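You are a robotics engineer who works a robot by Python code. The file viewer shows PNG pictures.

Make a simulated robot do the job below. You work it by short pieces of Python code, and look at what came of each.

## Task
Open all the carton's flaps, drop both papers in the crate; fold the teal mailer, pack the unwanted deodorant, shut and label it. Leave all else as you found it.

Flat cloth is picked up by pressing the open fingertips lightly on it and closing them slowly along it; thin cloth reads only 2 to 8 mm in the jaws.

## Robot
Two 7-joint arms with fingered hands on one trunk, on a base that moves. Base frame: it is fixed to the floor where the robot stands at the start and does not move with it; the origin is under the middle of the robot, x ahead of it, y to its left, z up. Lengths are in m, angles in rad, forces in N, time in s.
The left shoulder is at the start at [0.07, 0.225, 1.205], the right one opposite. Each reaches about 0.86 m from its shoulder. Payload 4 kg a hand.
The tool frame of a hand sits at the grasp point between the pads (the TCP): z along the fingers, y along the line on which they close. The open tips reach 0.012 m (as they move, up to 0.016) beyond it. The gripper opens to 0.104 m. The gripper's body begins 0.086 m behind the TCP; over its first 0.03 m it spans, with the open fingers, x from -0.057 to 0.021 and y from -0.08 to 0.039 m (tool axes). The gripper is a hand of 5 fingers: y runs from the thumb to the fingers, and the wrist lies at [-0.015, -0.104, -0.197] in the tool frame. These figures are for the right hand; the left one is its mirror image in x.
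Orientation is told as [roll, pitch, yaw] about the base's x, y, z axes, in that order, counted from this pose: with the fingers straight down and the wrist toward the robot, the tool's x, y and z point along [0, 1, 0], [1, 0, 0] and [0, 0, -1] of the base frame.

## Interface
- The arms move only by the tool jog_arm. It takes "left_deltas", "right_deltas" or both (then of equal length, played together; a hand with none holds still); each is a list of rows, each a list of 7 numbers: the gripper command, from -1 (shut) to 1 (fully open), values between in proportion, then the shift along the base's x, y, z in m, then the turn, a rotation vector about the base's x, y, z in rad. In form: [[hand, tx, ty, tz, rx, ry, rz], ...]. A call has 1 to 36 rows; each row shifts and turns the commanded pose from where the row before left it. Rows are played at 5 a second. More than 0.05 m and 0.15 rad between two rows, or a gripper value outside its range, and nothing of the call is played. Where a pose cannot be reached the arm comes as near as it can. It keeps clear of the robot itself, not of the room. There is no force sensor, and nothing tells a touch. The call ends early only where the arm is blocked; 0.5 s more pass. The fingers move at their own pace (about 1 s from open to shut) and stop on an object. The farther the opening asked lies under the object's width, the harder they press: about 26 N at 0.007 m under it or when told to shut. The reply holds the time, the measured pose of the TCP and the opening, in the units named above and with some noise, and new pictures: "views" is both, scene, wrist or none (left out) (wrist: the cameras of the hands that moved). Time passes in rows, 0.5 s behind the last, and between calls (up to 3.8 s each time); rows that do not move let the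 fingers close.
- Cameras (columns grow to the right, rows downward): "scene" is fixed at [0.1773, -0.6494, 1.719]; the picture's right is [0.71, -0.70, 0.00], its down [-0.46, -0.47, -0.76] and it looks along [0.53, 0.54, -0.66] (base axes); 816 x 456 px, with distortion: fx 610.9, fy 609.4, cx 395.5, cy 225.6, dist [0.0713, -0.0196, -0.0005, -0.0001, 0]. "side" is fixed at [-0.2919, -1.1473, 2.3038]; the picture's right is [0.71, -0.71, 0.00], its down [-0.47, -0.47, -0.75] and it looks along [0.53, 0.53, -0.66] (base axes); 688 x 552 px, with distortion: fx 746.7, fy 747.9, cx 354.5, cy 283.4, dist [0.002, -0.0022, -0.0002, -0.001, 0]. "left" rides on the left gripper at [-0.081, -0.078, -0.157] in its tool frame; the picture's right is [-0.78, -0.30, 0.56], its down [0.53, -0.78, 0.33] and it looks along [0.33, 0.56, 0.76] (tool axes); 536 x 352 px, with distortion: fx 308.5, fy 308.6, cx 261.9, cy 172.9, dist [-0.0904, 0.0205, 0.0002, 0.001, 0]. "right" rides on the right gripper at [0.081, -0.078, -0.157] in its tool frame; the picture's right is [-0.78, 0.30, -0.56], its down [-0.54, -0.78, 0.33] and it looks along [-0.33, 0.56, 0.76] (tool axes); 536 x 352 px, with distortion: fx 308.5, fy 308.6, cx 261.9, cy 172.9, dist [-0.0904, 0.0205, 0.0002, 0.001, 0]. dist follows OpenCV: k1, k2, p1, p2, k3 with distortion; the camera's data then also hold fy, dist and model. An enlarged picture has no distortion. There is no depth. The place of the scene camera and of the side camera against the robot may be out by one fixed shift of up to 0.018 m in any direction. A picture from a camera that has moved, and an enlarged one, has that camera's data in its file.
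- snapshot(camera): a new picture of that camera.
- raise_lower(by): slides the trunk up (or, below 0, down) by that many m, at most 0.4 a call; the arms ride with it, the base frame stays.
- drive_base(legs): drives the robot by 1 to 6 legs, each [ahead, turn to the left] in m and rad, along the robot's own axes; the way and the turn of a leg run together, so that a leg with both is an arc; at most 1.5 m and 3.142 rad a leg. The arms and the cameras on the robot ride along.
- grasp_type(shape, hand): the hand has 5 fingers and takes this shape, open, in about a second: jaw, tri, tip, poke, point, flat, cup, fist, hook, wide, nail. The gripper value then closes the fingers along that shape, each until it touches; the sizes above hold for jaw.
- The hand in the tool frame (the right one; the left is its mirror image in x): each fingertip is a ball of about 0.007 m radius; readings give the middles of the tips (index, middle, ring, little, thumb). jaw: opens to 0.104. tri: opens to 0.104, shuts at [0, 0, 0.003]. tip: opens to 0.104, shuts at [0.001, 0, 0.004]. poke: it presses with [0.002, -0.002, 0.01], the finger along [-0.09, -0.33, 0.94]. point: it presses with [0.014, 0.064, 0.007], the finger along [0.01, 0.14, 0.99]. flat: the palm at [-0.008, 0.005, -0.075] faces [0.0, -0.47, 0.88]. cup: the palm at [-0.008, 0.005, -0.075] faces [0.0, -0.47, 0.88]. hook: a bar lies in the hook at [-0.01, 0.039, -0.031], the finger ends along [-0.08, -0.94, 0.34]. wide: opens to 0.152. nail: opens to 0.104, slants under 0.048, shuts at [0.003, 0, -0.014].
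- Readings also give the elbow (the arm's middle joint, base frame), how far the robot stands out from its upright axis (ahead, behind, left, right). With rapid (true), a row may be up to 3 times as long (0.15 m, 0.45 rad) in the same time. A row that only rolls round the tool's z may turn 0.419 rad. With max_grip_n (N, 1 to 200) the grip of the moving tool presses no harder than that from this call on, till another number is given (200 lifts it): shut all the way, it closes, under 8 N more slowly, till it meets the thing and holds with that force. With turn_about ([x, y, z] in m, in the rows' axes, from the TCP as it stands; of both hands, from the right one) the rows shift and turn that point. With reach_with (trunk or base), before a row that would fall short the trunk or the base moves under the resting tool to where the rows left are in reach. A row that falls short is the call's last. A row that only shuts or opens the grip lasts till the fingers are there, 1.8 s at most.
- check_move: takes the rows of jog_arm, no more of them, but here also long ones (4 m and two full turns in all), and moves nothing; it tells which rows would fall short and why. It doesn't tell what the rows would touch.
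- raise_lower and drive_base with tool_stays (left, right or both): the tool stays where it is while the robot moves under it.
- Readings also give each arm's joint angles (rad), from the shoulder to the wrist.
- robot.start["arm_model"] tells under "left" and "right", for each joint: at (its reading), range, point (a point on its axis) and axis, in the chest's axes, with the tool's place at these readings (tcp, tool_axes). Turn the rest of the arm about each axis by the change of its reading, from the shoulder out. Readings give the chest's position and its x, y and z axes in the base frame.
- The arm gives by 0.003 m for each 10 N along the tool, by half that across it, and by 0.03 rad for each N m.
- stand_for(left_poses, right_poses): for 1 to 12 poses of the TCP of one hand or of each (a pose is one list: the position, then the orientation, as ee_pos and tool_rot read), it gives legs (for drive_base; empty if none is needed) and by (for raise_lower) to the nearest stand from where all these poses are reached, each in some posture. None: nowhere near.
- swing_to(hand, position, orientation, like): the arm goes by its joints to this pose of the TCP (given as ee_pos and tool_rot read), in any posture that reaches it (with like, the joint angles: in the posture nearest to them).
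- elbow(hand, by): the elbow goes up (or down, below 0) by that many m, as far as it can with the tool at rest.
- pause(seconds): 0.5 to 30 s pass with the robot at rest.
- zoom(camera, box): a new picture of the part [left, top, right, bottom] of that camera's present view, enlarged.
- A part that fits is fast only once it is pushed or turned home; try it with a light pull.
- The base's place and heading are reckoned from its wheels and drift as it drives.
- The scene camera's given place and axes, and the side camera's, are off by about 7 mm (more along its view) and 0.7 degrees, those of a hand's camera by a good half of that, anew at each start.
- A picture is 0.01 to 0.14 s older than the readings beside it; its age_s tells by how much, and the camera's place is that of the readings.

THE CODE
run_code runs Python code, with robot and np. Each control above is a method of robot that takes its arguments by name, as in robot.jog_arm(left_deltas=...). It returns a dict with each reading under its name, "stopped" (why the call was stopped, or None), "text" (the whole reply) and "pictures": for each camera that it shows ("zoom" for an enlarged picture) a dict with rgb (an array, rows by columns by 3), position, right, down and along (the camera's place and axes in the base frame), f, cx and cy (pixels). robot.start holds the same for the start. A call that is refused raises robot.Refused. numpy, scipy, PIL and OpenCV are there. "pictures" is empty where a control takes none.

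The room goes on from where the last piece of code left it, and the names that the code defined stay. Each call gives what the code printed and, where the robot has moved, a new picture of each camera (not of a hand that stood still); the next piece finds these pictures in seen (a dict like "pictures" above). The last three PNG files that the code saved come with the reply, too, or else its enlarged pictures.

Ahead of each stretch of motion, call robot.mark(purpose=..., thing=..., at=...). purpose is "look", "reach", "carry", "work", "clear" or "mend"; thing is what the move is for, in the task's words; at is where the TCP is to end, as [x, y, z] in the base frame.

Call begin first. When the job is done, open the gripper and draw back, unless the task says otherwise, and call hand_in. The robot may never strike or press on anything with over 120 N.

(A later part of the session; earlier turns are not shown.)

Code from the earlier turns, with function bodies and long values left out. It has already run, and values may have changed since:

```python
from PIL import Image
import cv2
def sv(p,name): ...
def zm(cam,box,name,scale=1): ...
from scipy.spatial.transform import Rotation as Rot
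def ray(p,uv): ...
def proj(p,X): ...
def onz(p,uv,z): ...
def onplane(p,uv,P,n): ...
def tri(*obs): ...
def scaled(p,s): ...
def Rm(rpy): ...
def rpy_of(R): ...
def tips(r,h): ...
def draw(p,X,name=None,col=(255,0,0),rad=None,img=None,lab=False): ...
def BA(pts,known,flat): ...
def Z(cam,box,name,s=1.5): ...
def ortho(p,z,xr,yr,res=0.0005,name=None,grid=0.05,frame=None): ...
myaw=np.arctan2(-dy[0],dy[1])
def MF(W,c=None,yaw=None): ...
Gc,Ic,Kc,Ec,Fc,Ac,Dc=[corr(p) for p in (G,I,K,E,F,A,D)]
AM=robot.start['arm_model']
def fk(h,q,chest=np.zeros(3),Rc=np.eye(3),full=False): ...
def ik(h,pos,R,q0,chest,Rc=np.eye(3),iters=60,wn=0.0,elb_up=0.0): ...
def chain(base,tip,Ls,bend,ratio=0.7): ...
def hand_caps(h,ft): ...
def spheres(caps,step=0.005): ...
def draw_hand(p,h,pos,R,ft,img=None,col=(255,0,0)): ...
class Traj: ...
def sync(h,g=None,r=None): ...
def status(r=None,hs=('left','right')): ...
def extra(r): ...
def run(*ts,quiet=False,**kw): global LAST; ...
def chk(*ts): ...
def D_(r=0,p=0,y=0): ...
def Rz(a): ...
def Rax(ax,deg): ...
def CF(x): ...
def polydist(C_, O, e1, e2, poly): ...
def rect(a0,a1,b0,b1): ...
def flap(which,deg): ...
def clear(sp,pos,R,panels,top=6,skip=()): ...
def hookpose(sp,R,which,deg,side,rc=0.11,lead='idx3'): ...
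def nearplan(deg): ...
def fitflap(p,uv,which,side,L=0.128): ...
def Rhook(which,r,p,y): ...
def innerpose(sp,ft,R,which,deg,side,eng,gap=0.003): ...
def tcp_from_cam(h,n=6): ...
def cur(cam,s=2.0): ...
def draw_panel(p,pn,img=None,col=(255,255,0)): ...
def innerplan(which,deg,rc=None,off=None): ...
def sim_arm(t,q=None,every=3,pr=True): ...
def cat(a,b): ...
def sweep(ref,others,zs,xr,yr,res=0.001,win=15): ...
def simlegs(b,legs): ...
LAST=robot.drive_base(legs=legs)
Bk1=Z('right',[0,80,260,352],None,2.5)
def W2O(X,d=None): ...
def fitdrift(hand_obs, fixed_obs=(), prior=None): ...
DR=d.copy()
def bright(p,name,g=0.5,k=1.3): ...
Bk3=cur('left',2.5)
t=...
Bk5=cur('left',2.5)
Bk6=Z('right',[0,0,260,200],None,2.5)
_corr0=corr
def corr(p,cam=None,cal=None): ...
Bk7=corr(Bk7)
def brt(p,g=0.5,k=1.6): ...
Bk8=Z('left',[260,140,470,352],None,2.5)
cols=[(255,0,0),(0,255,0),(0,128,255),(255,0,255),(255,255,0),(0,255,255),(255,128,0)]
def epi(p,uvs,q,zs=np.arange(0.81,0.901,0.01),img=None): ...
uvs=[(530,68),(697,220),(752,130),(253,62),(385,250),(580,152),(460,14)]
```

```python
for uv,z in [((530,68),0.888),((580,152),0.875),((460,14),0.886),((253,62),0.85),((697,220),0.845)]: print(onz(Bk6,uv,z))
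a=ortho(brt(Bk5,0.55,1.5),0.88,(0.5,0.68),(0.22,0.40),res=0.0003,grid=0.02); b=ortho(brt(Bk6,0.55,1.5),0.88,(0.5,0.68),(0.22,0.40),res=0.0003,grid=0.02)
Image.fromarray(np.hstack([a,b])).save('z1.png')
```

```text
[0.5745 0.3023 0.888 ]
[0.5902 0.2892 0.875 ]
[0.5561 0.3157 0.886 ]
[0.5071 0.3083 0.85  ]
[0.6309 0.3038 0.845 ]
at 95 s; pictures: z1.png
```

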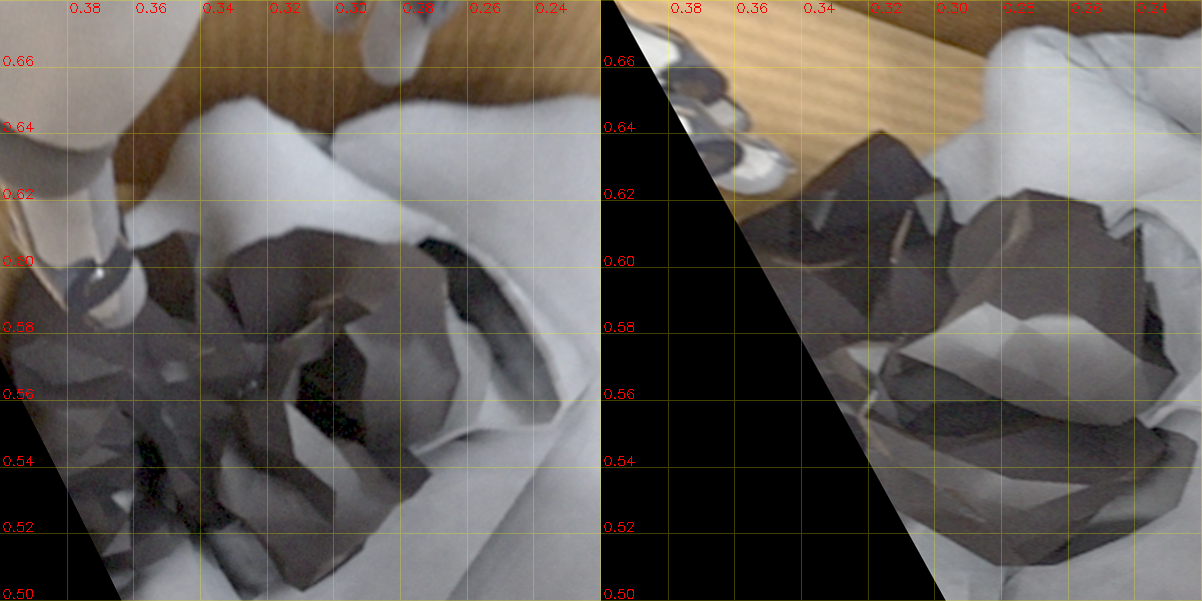

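```python
pg=np.array([0.566,0.295,0.870]); Rg=D_(0,0,-18)
robot.mark(purpose='mend',thing="second paper: grip it alone",at=list(map(float,pg)))
t=Traj('left').via([(pg+[0,0,0.04],Rg,0.45),(pg,Rg,0.45)],v=0.02,smooth=0.015).to(None,g=-1,n=4,ease=(False,False)).hold(2)
chk(t); run(t); print(LAST['left_fingertips'])
bright(Z('right',[0,0,260,200],None,2.5),'z1.png',0.6,1.3)
t=Traj('left').by([0.003,0.003,0.10],v=0.02)
run(t)
bright(Z('right',[0,0,260,200],None,2.5),'z2.png',0.6,1.3);bright(Z('scene',[130,100,310,260],None,1.5),'z3.png',0.6,1.3)
```

```text
check(13 rows, step 1): every row is in reach
left fingertips at the last pose, as now bent (base frame): [[0.603, 0.276, 0.866], [0.608, 0.292, 0.866], [0.614, 0.307, 0.87], [0.619, 0.321, 0.882], [0.526, 0.307, 0.867]]
TEXT: ["left joints allow a turn about the tool's z of: [3.84, -1.222]"]
t 98.9 stopped None chest [0.2413, 0.2871, 1.3051] base [0.2401, 0.2859, -0.02]
  left jaw pos [0.5663, 0.2934, 0.8677] rpy [ -0.2   0.  -18.2] gap 0.0123 err mm [ 0.3 -1.6 -2.3] deg [-0.2  0.1 -0.2]
    q [1.147, 0.363, -2.133, 2.182, 0.168, -1.454, 1.887] elbow [0.6004, 0.6042, 1.1646]
[[-0.0055, 0.0122, 0.0037], [0.0108, 0.0093, 0.0036], [0.0267, 0.0132, -0.0001], [0.0425, 0.0165, -0.013], [0.0003, -0.0179, 0.0027]]
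TEXT: ["left joints allow a turn about the tool's z of: [1.396, -1.047]"]
t 101.9 stopped None chest [0.2411, 0.2872, 1.3058] base [0.2401, 0.2859, -0.02]
  left jaw pos [0.5695, 0.2964, 0.9699] rpy [ -0.2  -0.1 -18.2] gap 0.0001 err mm [ 0.5 -1.6 -0.1] deg [-0.2 -0.  -0.2]
    q [1.314, 0.401, -1.965, 2.409, 0.412, -1.592, 1.833] elbow [0.6169, 0.6154, 1.22]
at 103 s; pictures: scene, left, side, z1.png, z2.png, z3.png
```

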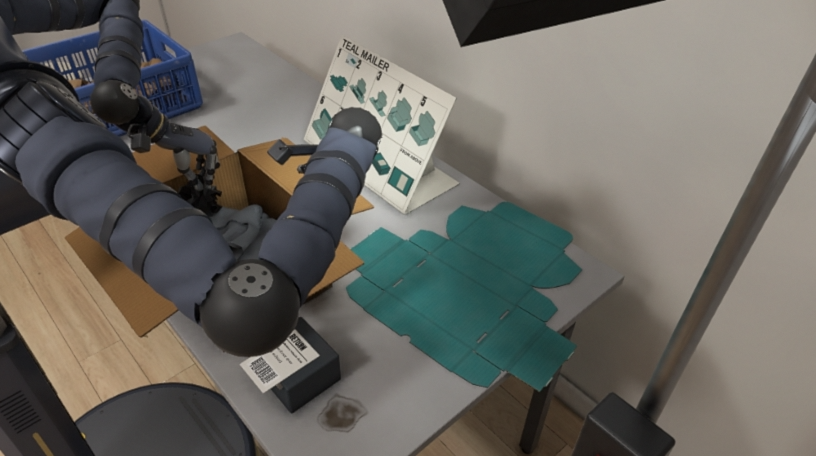

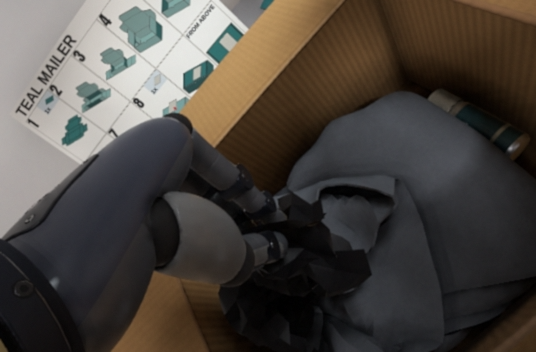

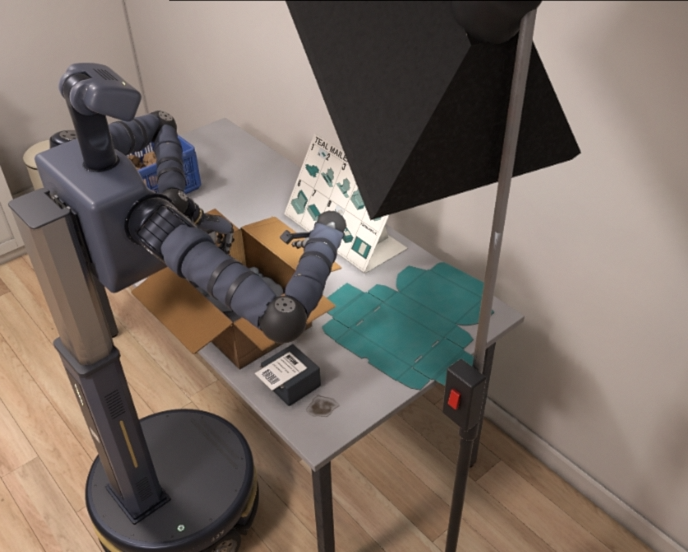

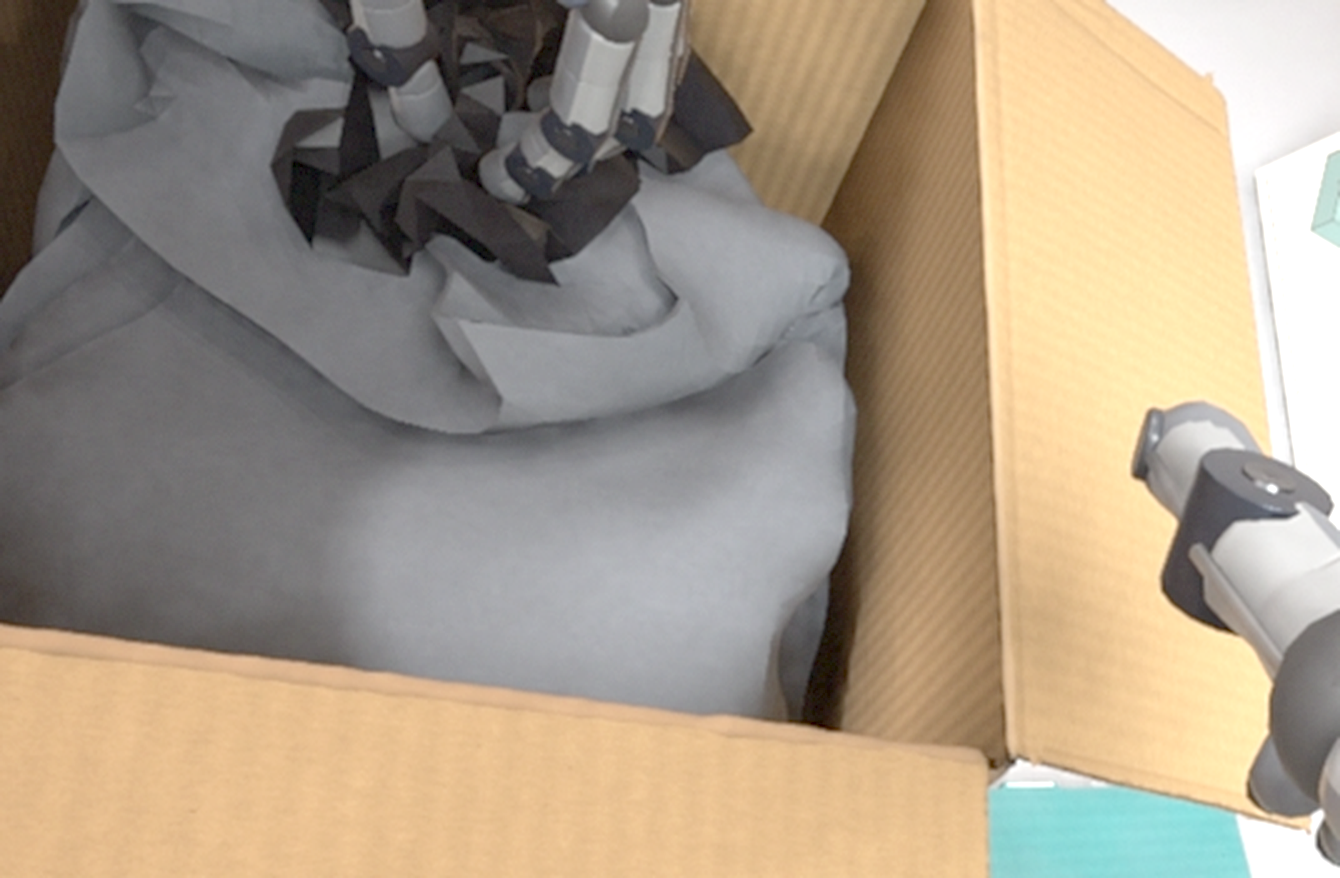

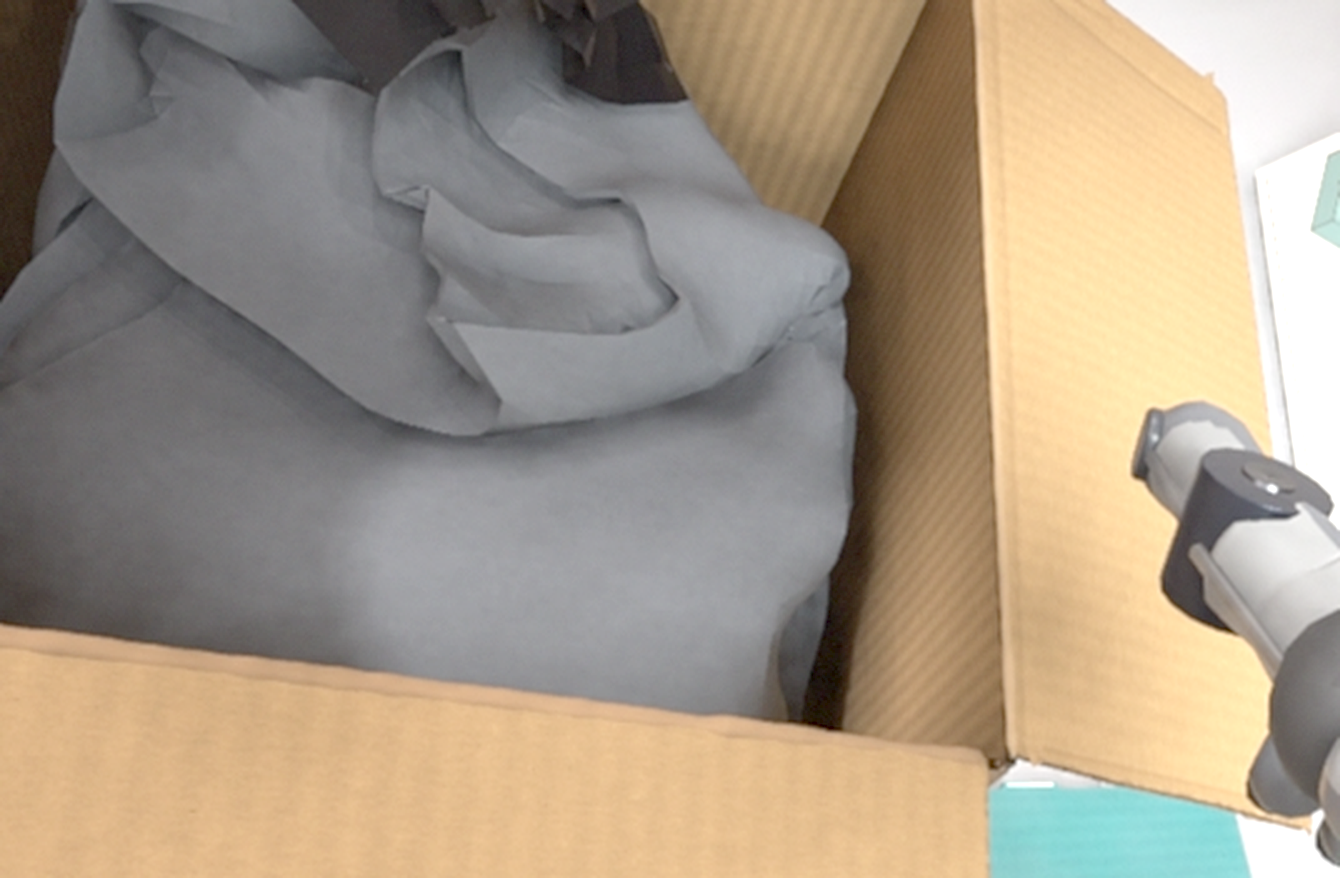

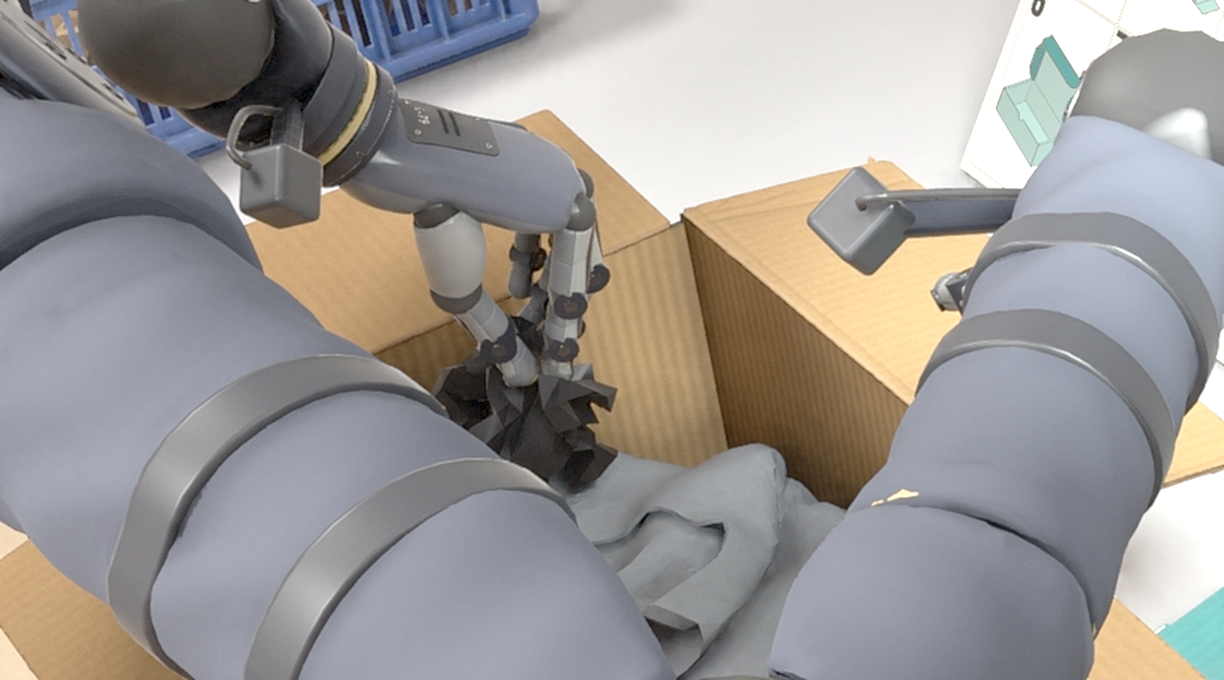

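```python
robot.mark(purpose='carry',thing="second paper",at=[0.69,1.04,0.95])
t=Traj('left').via([([0.595,0.31,1.05],None),([0.655,0.35,1.12],D_(0,0,-25))],v=0.025)
chk(t); run(t)
bright(Z('right',[0,0,260,200],None,2.5),'z2.png',0.6,1.3);bright(Z('scene',[100,40,330,260],None,1.5),'z3.png',0.6,1.3)
```

```text
check(9 rows, step 1): every row is in reach
left fingertips at the last pose, as now bent (base frame): [[0.656, 0.342, 1.115], [0.661, 0.361, 1.115], [0.666, 0.374, 1.12], [0.674, 0.386, 1.132], [0.645, 0.353, 1.116]]
TEXT: ["left joints allow a turn about the tool's z of: [4.189, -1.745]"]
t 106.1 stopped None chest [0.2413, 0.2872, 1.3054] base [0.2401, 0.2859, -0.02]
  left jaw pos [0.6546, 0.3495, 1.1213] rpy [ -0.1   0.  -25.1] gap 0.0001 err mm [-0.4 -0.5  1.3] deg [-0.1  0.  -0.1]
    q [1.677, 0.757, -1.627, 2.396, 1.014, -1.325, 1.311] elbow [0.5701, 0.7197, 1.3317]
at 108 s; pictures: scene, left, side, z2.png, z3.png
```

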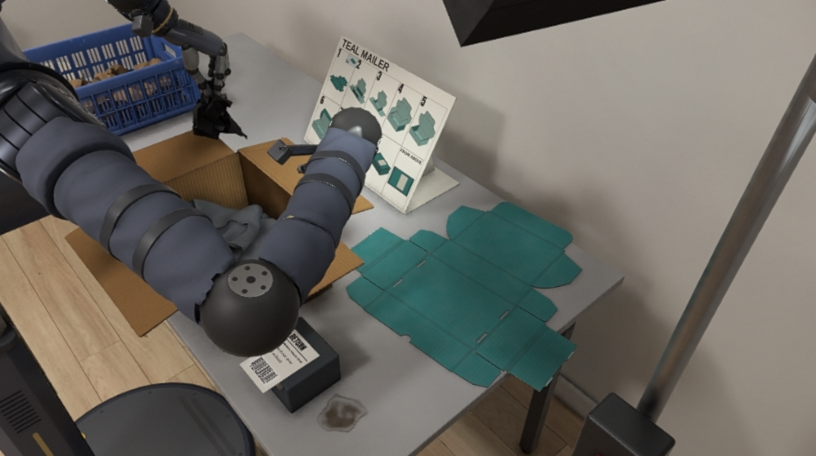

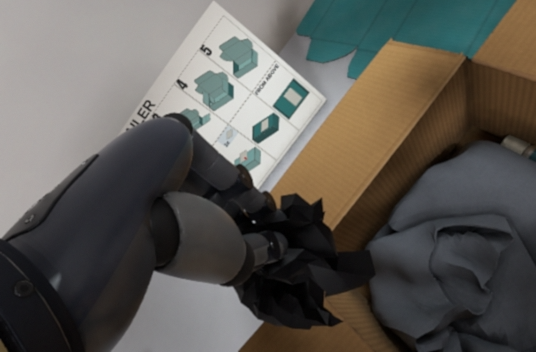

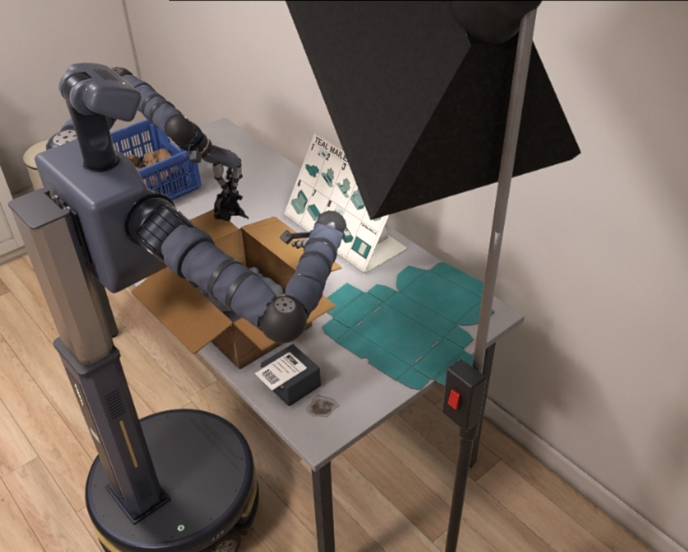

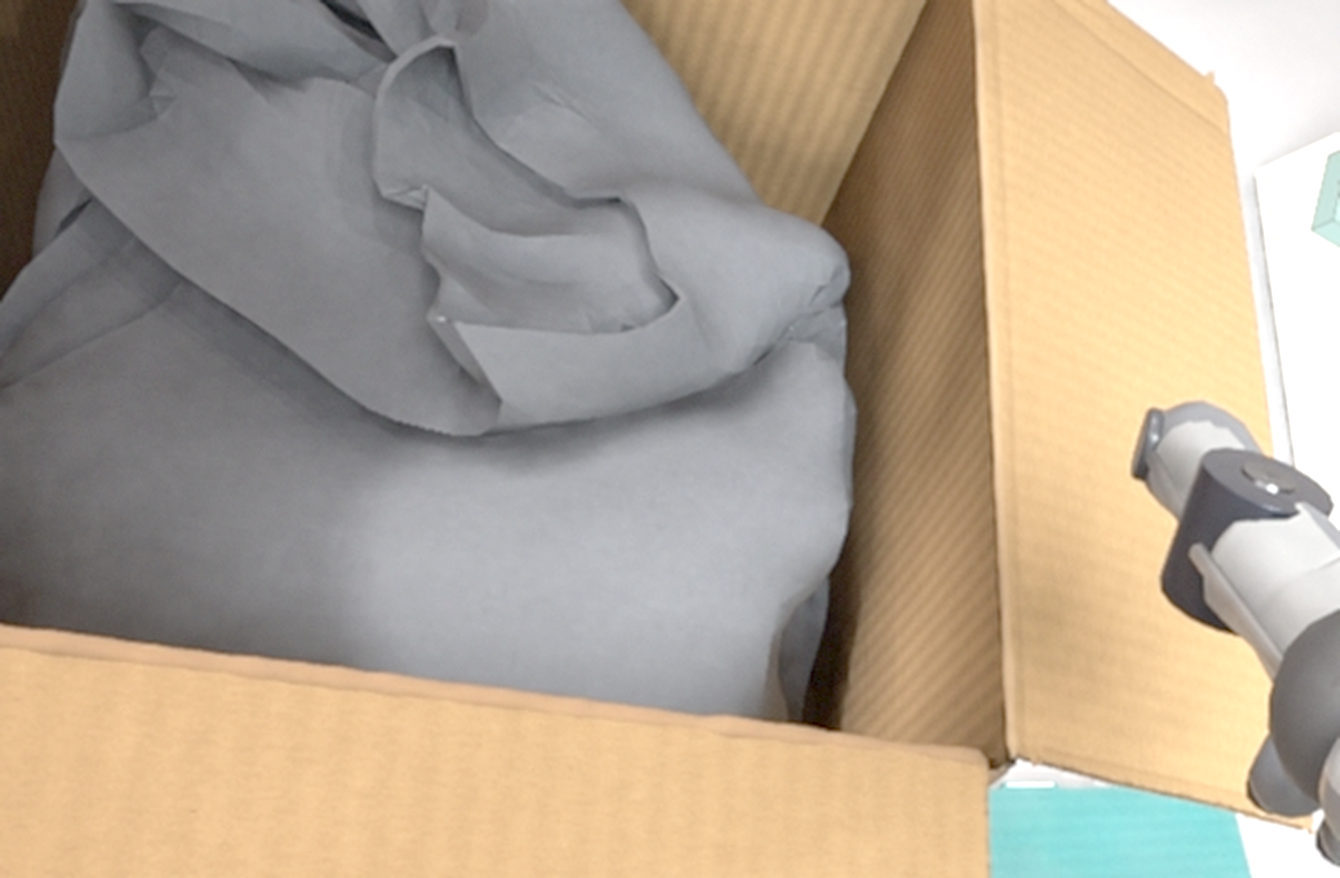

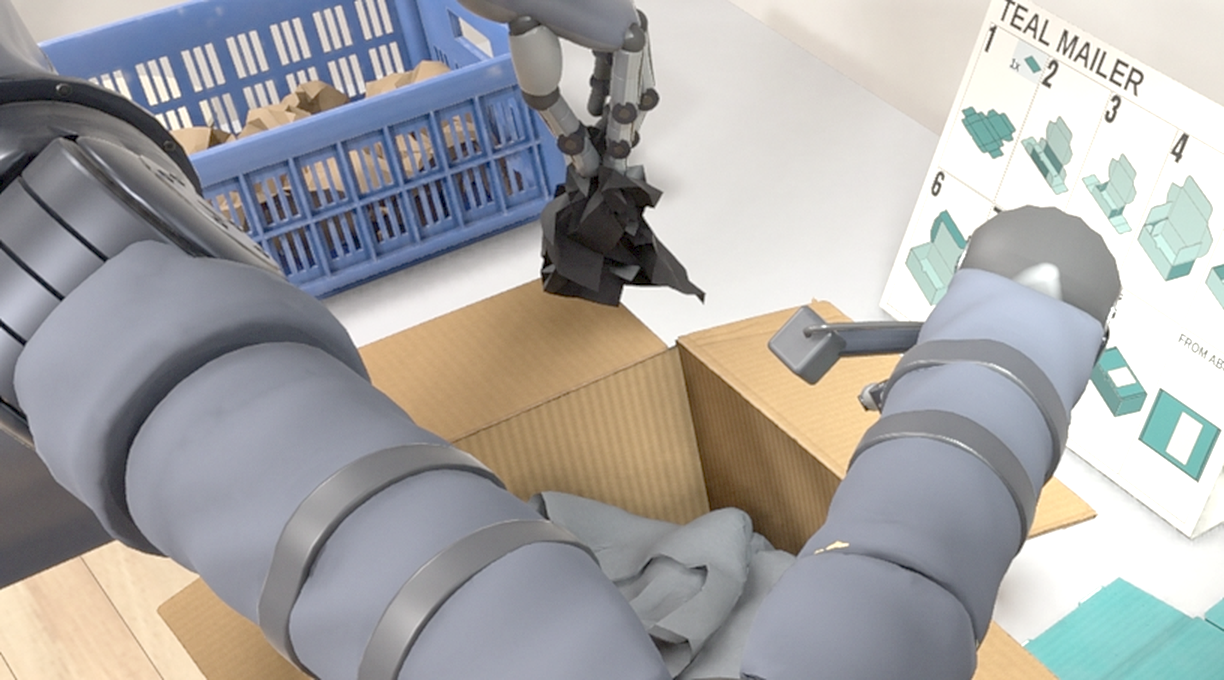

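```python
Can0=Z('left',[440,90,536,200],'z2.png',2)
pd=np.array([0.68,1.03,0.975])
robot.mark(purpose='carry',thing="second paper",at=list(map(float,pd)))
t=Traj('left').via([([0.73,0.65,1.10],D_(0,0,-5)),([0.69,1.0,1.07],D_(8,0,20)),(pd,D_(8,0,20))],v=0.04,smooth=0.05).hold(1,g=0.8).hold(1)
chk(t); run(t)
Z('scene',[0,0,230,170],'z1.png',1.5)
```

```text
check(23 rows, step 1): every row is in reach
left fingertips at the last pose, as now bent (base frame): [[0.685, 1.026, 0.969], [0.676, 1.043, 0.972], [0.67, 1.055, 0.979], [0.667, 1.068, 0.993], [0.67, 1.027, 0.971]]
TEXT: ["left joints allow a turn about the tool's z of: [0.0, 0.0]"]
t 114.5 stopped None chest [0.2405, 0.285, 1.3038] base [0.2401, 0.2859, -0.02]
  left jaw pos [0.6774, 1.0293, 0.9744] rpy [ 7.8 -0.1 20.1] gap 0.0959 err mm [-2.6 -0.7 -0.6] deg [-0.1 -0.1  0.1]
    q [1.424, 1.581, -1.887, 1.152, 1.676, -0.496, -0.082] elbow [0.3353, 0.8383, 1.2963]
at 115 s; pictures: scene, left, side, z2.png, z1.png
```

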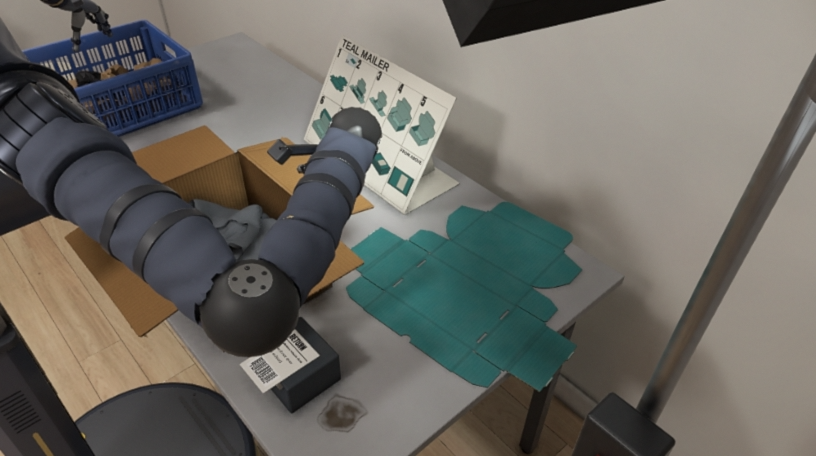

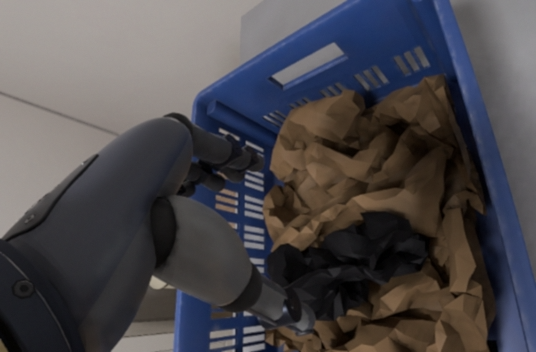

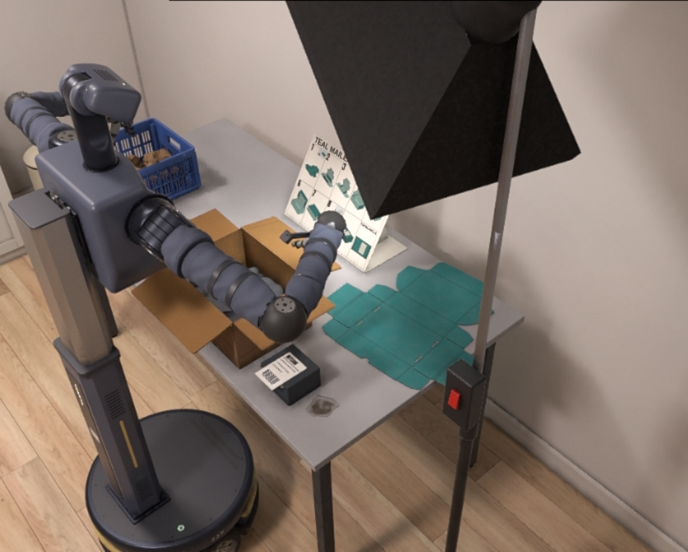

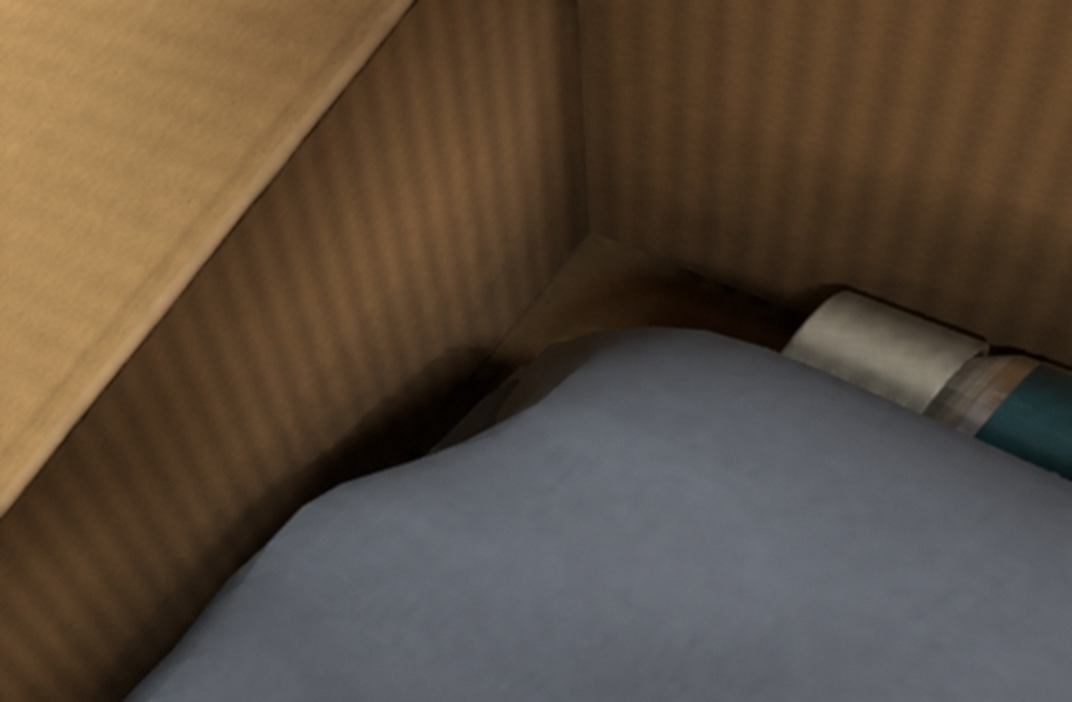

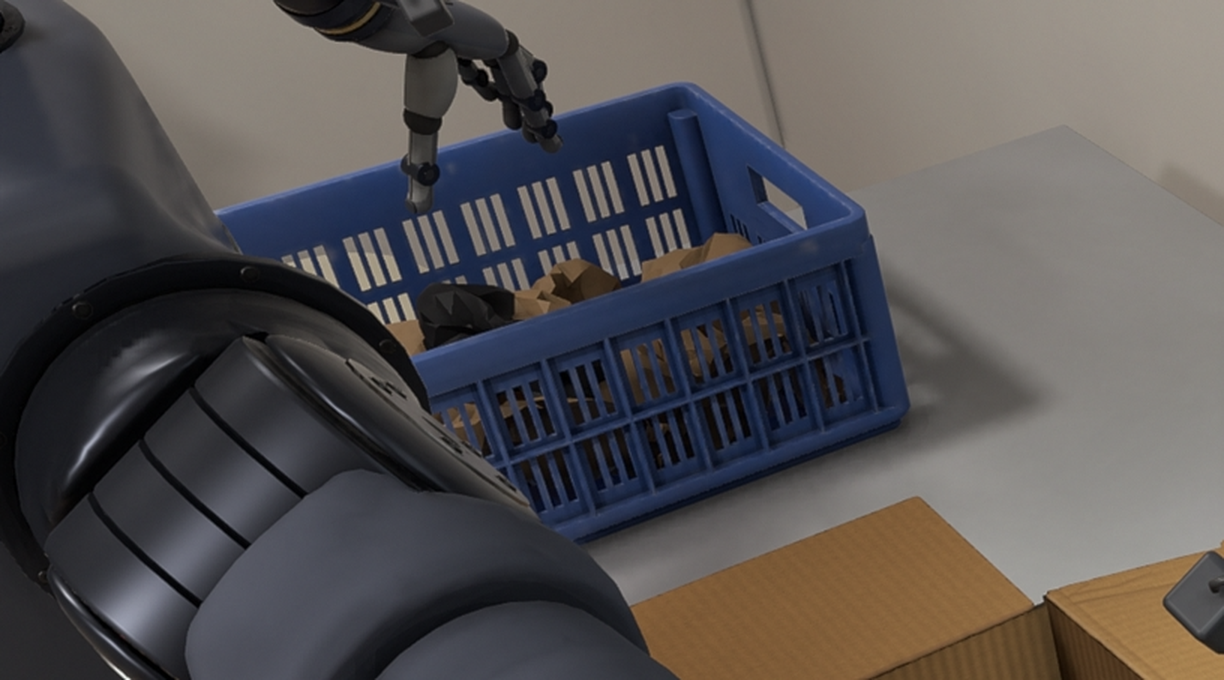

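```python
ZT=0.749
MS=dict(cx=0.8499,cy=-0.1239,yaw=np.degrees(myaw),z=0.750,roll=0.,pitch=0.,F=0.,B=0.,lid=0.,tuck=0.,wL=0.,wR=0.,eFL=0.,eFR=0.,eBL=0.,eBR=0.,L=0.,L1=0.,L2=0.,R=0.,R1=0.,R2=0.)
def mframe(S):
    return np.array([S['cx'],S['cy'],S['z']]),Rot.from_euler('xyz',np.radians([S['roll'],S['pitch'],S['yaw']])).as_matrix()
def M(S,x):
    c,R=mframe(S); return c+np.asarray(x,float)@R.T
def Minv(S,X):
    c,R=mframe(S); return (np.asarray(X,float)-c)@R
EAR=[(0,0.002),(0.066,0.002),(0.07,0.005),(0.07,0.049),(0.045,0.062),(0,0.065)]
WING=[(0,0.001),(0.012,0.004),(0.027,0.015),(0.043,0.035),(0.058,0.062),(0.058,0.115),(0,0.135)]
def mailer(S):
    # each panel: O,e1 (out from hinge),e2,poly with e1 x e2 = inner face normal
    c,R=mframe(S); U,V,N=R.T; out={'base':(c,U,V,rect(-0.074,0.074,-0.1155,0.1155))}
    def fold(d,n,a): a=np.radians(a); return d*np.cos(a)+n*np.sin(a), n*np.cos(a)-d*np.sin(a)
    def add(name,O,d,n,side,poly):
        e2=np.cross(n,d); s=np.sign(e2@side); out[name]=(O,d,e2,[(a,b*s) for a,b in poly])
    for nm,sg in (('F',-1),('B',1)):
        O=c+sg*0.074*U; d,n=fold(sg*U,N,S[nm]); add(nm,O,d,n,V,rect(0,0.068,-0.1125,0.1125))
        for sd,s2 in (('L',1),('R',-1)):
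            d2,n2=fold(s2*V,n,S['e'+nm+sd]); add('e'+nm+sd,O+s2*0.1125*V,d2,n2,d,EAR)
        if nm=='B':
            O2=O+0.068*d; d2,n2=fold(d,n,S['lid']); add('lid',O2,d2,n2,V,rect(0,0.143,-0.105,0.105))
            for sd,s2 in (('L',1),('R',-1)):
                d3,n3=fold(s2*V,n2,S['w'+sd]); add('w'+sd,O2+s2*0.1045*V,d3,n3,d2,WING)
            d3,n3=fold(d2,n2,S['tuck']); add('tuck',O2+0.143*d2,d3,n3,V,[(0,-0.1),(0.042,-0.1),(0.056,-0.094),(0.062,-0.08),(0.062,0.08),(0.056,0.094),(0.042,0.1),(0,0.1)])
    for sd,s2 in (('L',1),('R',-1)):
        O=c+s2*0.1155*V; d,n=fold(s2*V,N,S[sd]); add(sd,O,d,n,U,rect(0,0.068,-0.074,0.074))
        O=O+0.068*d; d,n=fold(d,n,S[sd+'1']); add(sd+'1',O,d,n,U,rect(0,0.007,-0.0705,0.0705))
        O=O+0.007*d; d,n=fold(d,n,S[sd+'2']); add(sd+'2',O,d,n,U,[(0,-0.07),(0.065,-0.068),(0.065,0.068),(0,0.07)])
    return out
def draw_mailer(p,S,name=None,img=None,col=(255,255,0)):
    im=p['rgb'].copy() if img is None else img
    for pn in mailer(S).values(): im=draw_panel(p,pn,im,col)
    if name: Image.fromarray(im).save(name)
    return im
draw_mailer(Ac,MS,'z1.png')
def besik(h,pos,R,ch,Rc,n=12,seed=0):
    rng=np.random.default_rng(seed); lo,hi=np.array(AM[h]['range']).T; out=[]
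    for i in range(n):
        q0=np.array([0.4,0.7,-0.4,1.6,0.8,-1.2,-0.3])+rng.normal(0,0.4,7)
        q,e1,e2,el=ik(h,np.array(pos),R,np.clip(q0,lo,hi),ch,Rc,iters=80)
        if e1<1e-3 and e2<5e-3: out.append((q,el))
    return out
def wristdist(h,pos,R,b,zc):
    w=np.array(pos)+R@[0.015 if h=='left' else -0.015,-0.104,-0.197]; sh=np.array([b[0],b[1],zc])+Rz(np.radians(b[2]))@[0.07,0.225 if h=='left' else -0.225,0]
    return round(float(np.linalg.norm(w-sh)),3)
for cx in (0.75,0.78):
  S=dict(MS,cx=cx,cy=-0.211,yaw=-3.3)
  keys={'Lhold':('left',M(S,[-0.02,0,0.01]),D_(0,0,-63)),'Lwall':('left',M(S,[-0.02,0.11,0.02]),D_(0,0,-93)),'LearB':('left',M(S,[0.09,0.16,0.03]),D_(0,0,-60)),
   'Rwall':('right',M(S,[-0.02,-0.11,0.02]),D_(0,0,87)),'Rwall0':('right',M(S,[-0.02,-0.29,-0.03]),D_(0,-30,87)),'Rback':('right',M(S,[0.14,-0.105,-0.005]),D_(45,0,0)),'Rback2':('right',M(S,[0.14,-0.105,-0.005]),D_(45,0,20))}
  for b,zc in (((0.345,0.06,-5),1.305),((0.345,0.06,-5),1.23),((0.35,0.06,3),1.25)):
    print(cx,b,zc,{k:wristdist(*v,b,zc) for k,v in keys.items()})
```

```text
0.75 (0.345, 0.06, -5) 1.305 {'Lhold': 0.584, 'Lwall': 0.542, 'LearB': 0.552, 'Rwall': 0.541, 'Rwall0': 0.769, 'Rback': 0.653, 'Rback2': 0.7}
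0.75 (0.345, 0.06, -5) 1.23 {'Lhold': 0.542, 'Lwall': 0.499, 'LearB': 0.511, 'Rwall': 0.498, 'Rwall0': 0.725, 'Rback': 0.606, 'Rback2': 0.657}
0.75 (0.35, 0.06, 3) 1.25 {'Lhold': 0.573, 'Lwall': 0.532, 'LearB': 0.545, 'Rwall': 0.49, 'Rwall0': 0.728, 'Rback': 0.6, 'Rback2': 0.649}
0.78 (0.345, 0.06, -5) 1.305 {'Lhold': 0.598, 'Lwall': 0.56, 'LearB': 0.573, 'Rwall': 0.561, 'Rwall0': 0.782, 'Rback': 0.671, 'Rback2': 0.72}
0.78 (0.345, 0.06, -5) 1.23 {'Lhold': 0.557, 'Lwall': 0.519, 'LearB': 0.534, 'Rwall': 0.519, 'Rwall0': 0.739, 'Rback': 0.625, 'Rback2': 0.677}
0.78 (0.35, 0.06, 3) 1.25 {'Lhold': 0.588, 'Lwall': 0.552, 'LearB': 0.568, 'Rwall': 0.509, 'Rwall0': 0.74, 'Rback': 0.618, 'Rback2': 0.668}
at 115 s; pictures: z1.png
```

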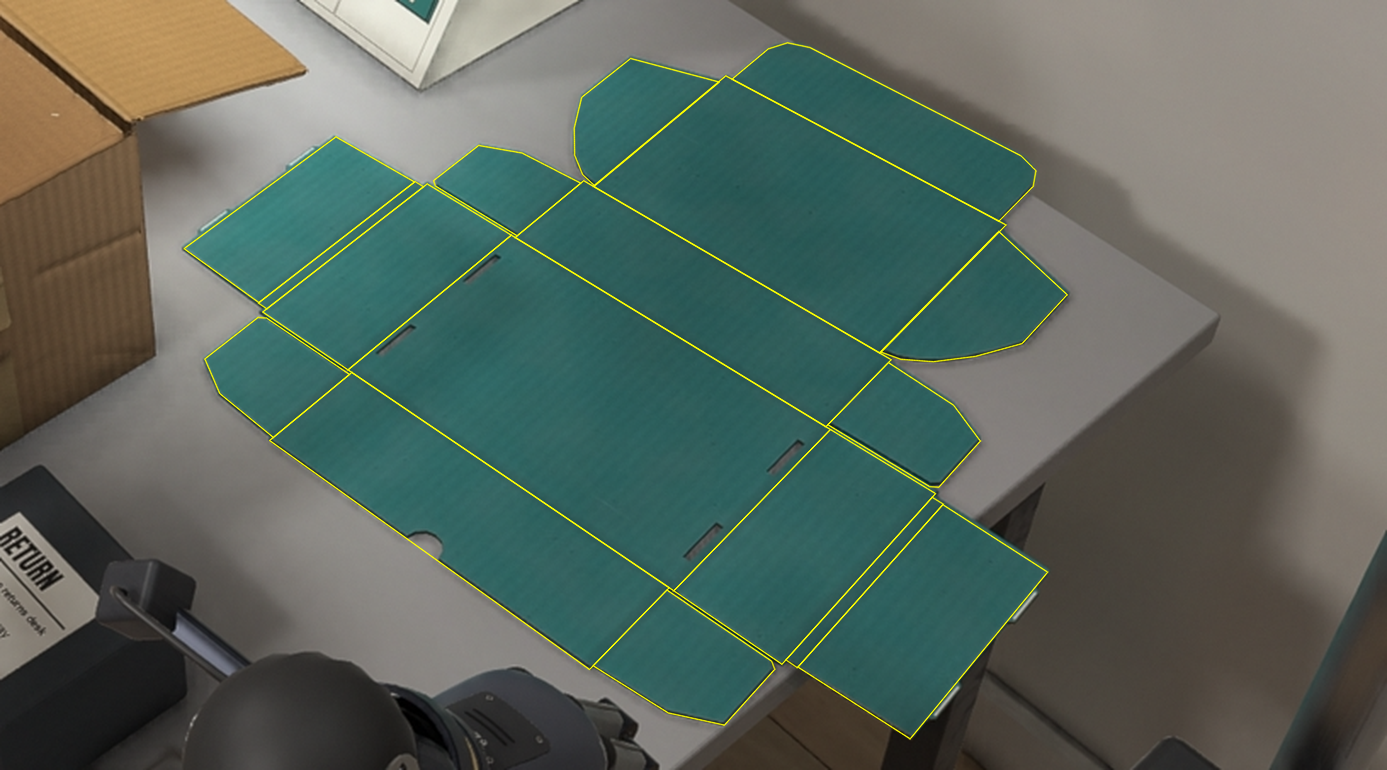

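```python
pe=np.array([0.665,0.25,1.06])
robot.mark(purpose='clear',thing="crate",at=list(map(float,pe)))
t=Traj('left').via([([0.69,0.95,1.04],None,0.5),([0.72,0.6,1.06],D_(0,0,-20),0.2),(pe,D_(0,0,-55),0.0)],v=0.045,smooth=0.06)
chk(t); run(t)
Can1=Z('left',[300,40,536,300],'z1.png',2.5)
legs=[[-0.12,-1.18],[0.21,0.0],[0.168,1.11]]
bw=np.array(LAST['robot x, y, heading']); w=(np.array([bw[0],bw[1],0])-[DR[0],DR[1],0])@Rz(DR[2]); simlegs([w[0],w[1],bw[2]-DR[2]],legs)
```

```text
check(20 rows, step 1): every row is in reach
left fingertips at the last pose, as now bent (base frame): [[0.689, 0.203, 1.055], [0.704, 0.211, 1.056], [0.717, 0.221, 1.06], [0.728, 0.231, 1.076], [0.633, 0.294, 1.057]]
TEXT: ["left joints allow a turn about the tool's z of: [3.491, -2.269]"]
t 120.0 stopped None chest [0.2415, 0.2858, 1.3067] base [0.2401, 0.2859, -0.02]
  left jaw pos [0.664, 0.2504, 1.0606] rpy [ -0.2  -0.1 -54.8] gap 0.0523 err mm [-1.   0.4  0.6] deg [-0.2  0.2  0.2]
    q [1.557, 0.529, -1.724, 2.128, 1.004, -0.96, 0.848] elbow [0.6134, 0.6518, 1.3002]
0.153 0.353 -69.7
0.226 0.156 -69.7
0.351 0.058 -6.1
at 120 s; pictures: scene, left, side, z1.png
```

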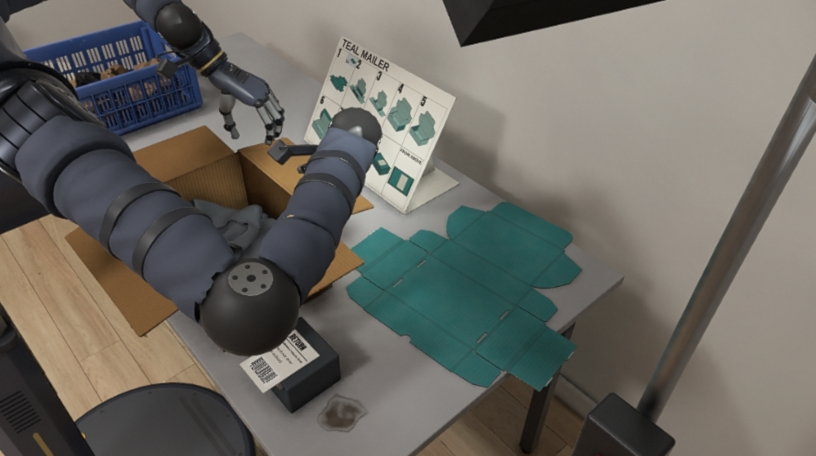

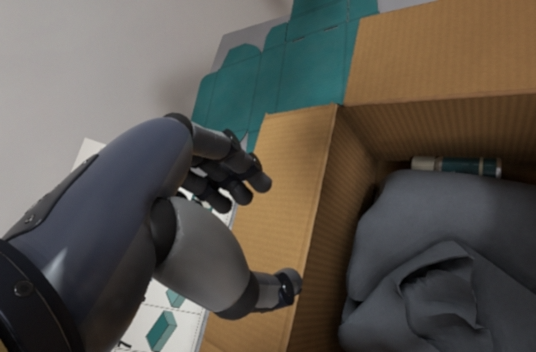

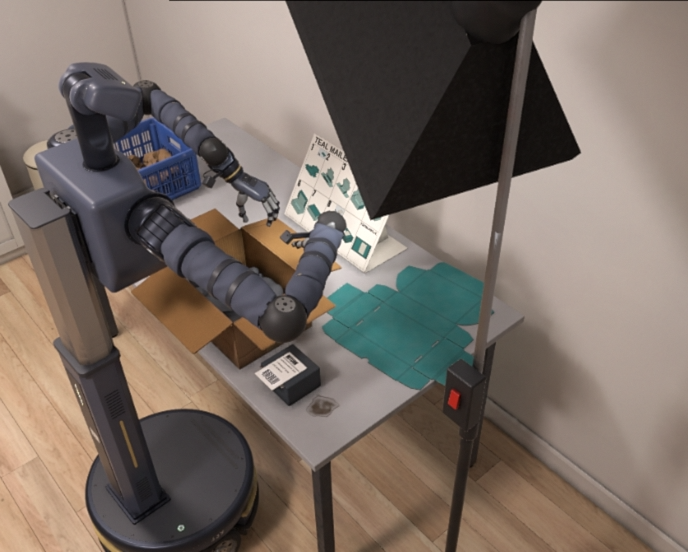

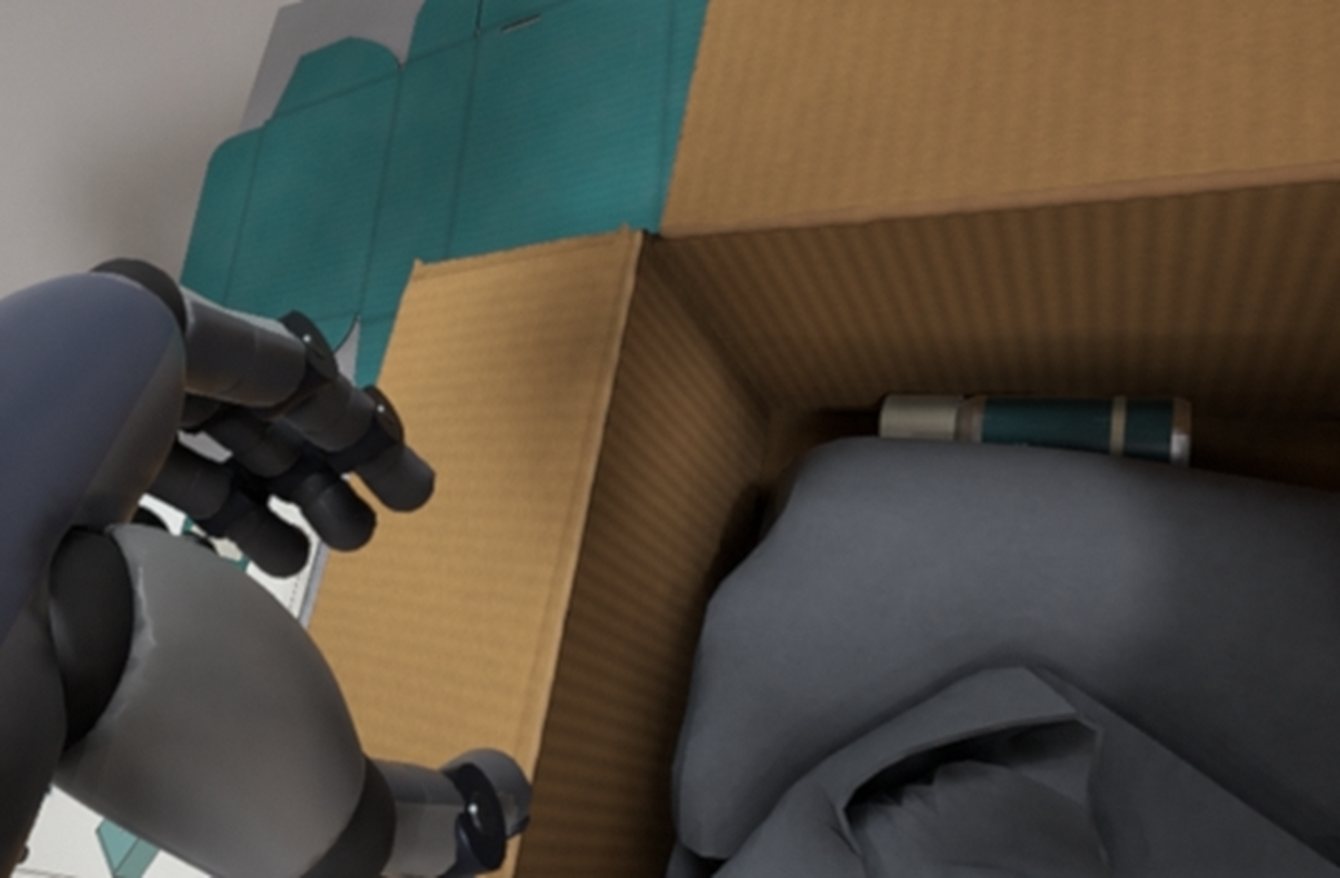

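```python
def O2W(X,d=None):
    d=DR if d is None else d; return (np.asarray(X,float)-[d[0],d[1],0])@Rz(d[2])
def pic2world(p):
    q=dict(p); q['position']=O2W(p['position'])
    for k in('right','down','along'): q[k]=p[k]@Rz(DR[2])
    return q
CanW={k:pic2world(v) for k,v in dict(Can0=Can0,Can1=Can1,Bk5=Bk5,Bk1=Bk1,Bk3=Bk3).items()}
print('cap end',tri((CanW['Can1'],(882,400)),(CanW['Bk5'],(930,152)),(CanW['Can0'],(842,290))))
print('band',tri((CanW['Can1'],(1120,397)),(CanW['Bk5'],(1115,147))),'foot',tri((CanW['Can1'],(1188,400)),(CanW['Bk5'],(1175,150))))
legs=[[-0.125,-1.18],[0.212,0.0],[0.165,1.12]]
simlegs([w[0],w[1],bw[2]-DR[2]],legs)
robot.mark(purpose='reach',thing="teal mailer",at=[0.76,-0.01,1.06])
LAST=robot.drive_base(legs=legs); extra(LAST); sync('left');sync('right'); status()
```

```text
cap end (array([0.6358, 0.0854, 0.7909]), [0.0019, 0.0018, 0.0035])
band (array([0.5543, 0.0872, 0.7878]), [0.0001, 0.0001]) foot (array([0.5326, 0.0861, 0.7817]), [0.0009, 0.0009])
0.149 0.355 -69.7
0.222 0.157 -69.7
0.346 0.061 -5.5
t 128.4 stopped None chest [0.3454, 0.0562, 1.3061] base [0.3462, 0.0575, -0.084]
  left jaw pos [0.7655, -0.0051, 1.061] rpy [  0.   -0.1 -58.8] gap 0.0523 err mm [0. 0. 0.] deg [0. 0. 0.]
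    q [1.557, 0.531, -1.724, 2.128, 1.007, -0.958, 0.838] elbow [0.7406, 0.3997, 1.3005]
  right hook pos [0.7436, -0.2647, 1.0586] rpy [ 0.2 -0.1 56.6] gap 0.04 err mm [0. 0. 0.] deg [0. 0. 0.]
    q [0.522, 1.379, -0.588, 2.079, 1.717, -1.033, -0.548] elbow [0.4191, -0.4961, 1.2508]
at 129 s; pictures: scene, right, left, side
```

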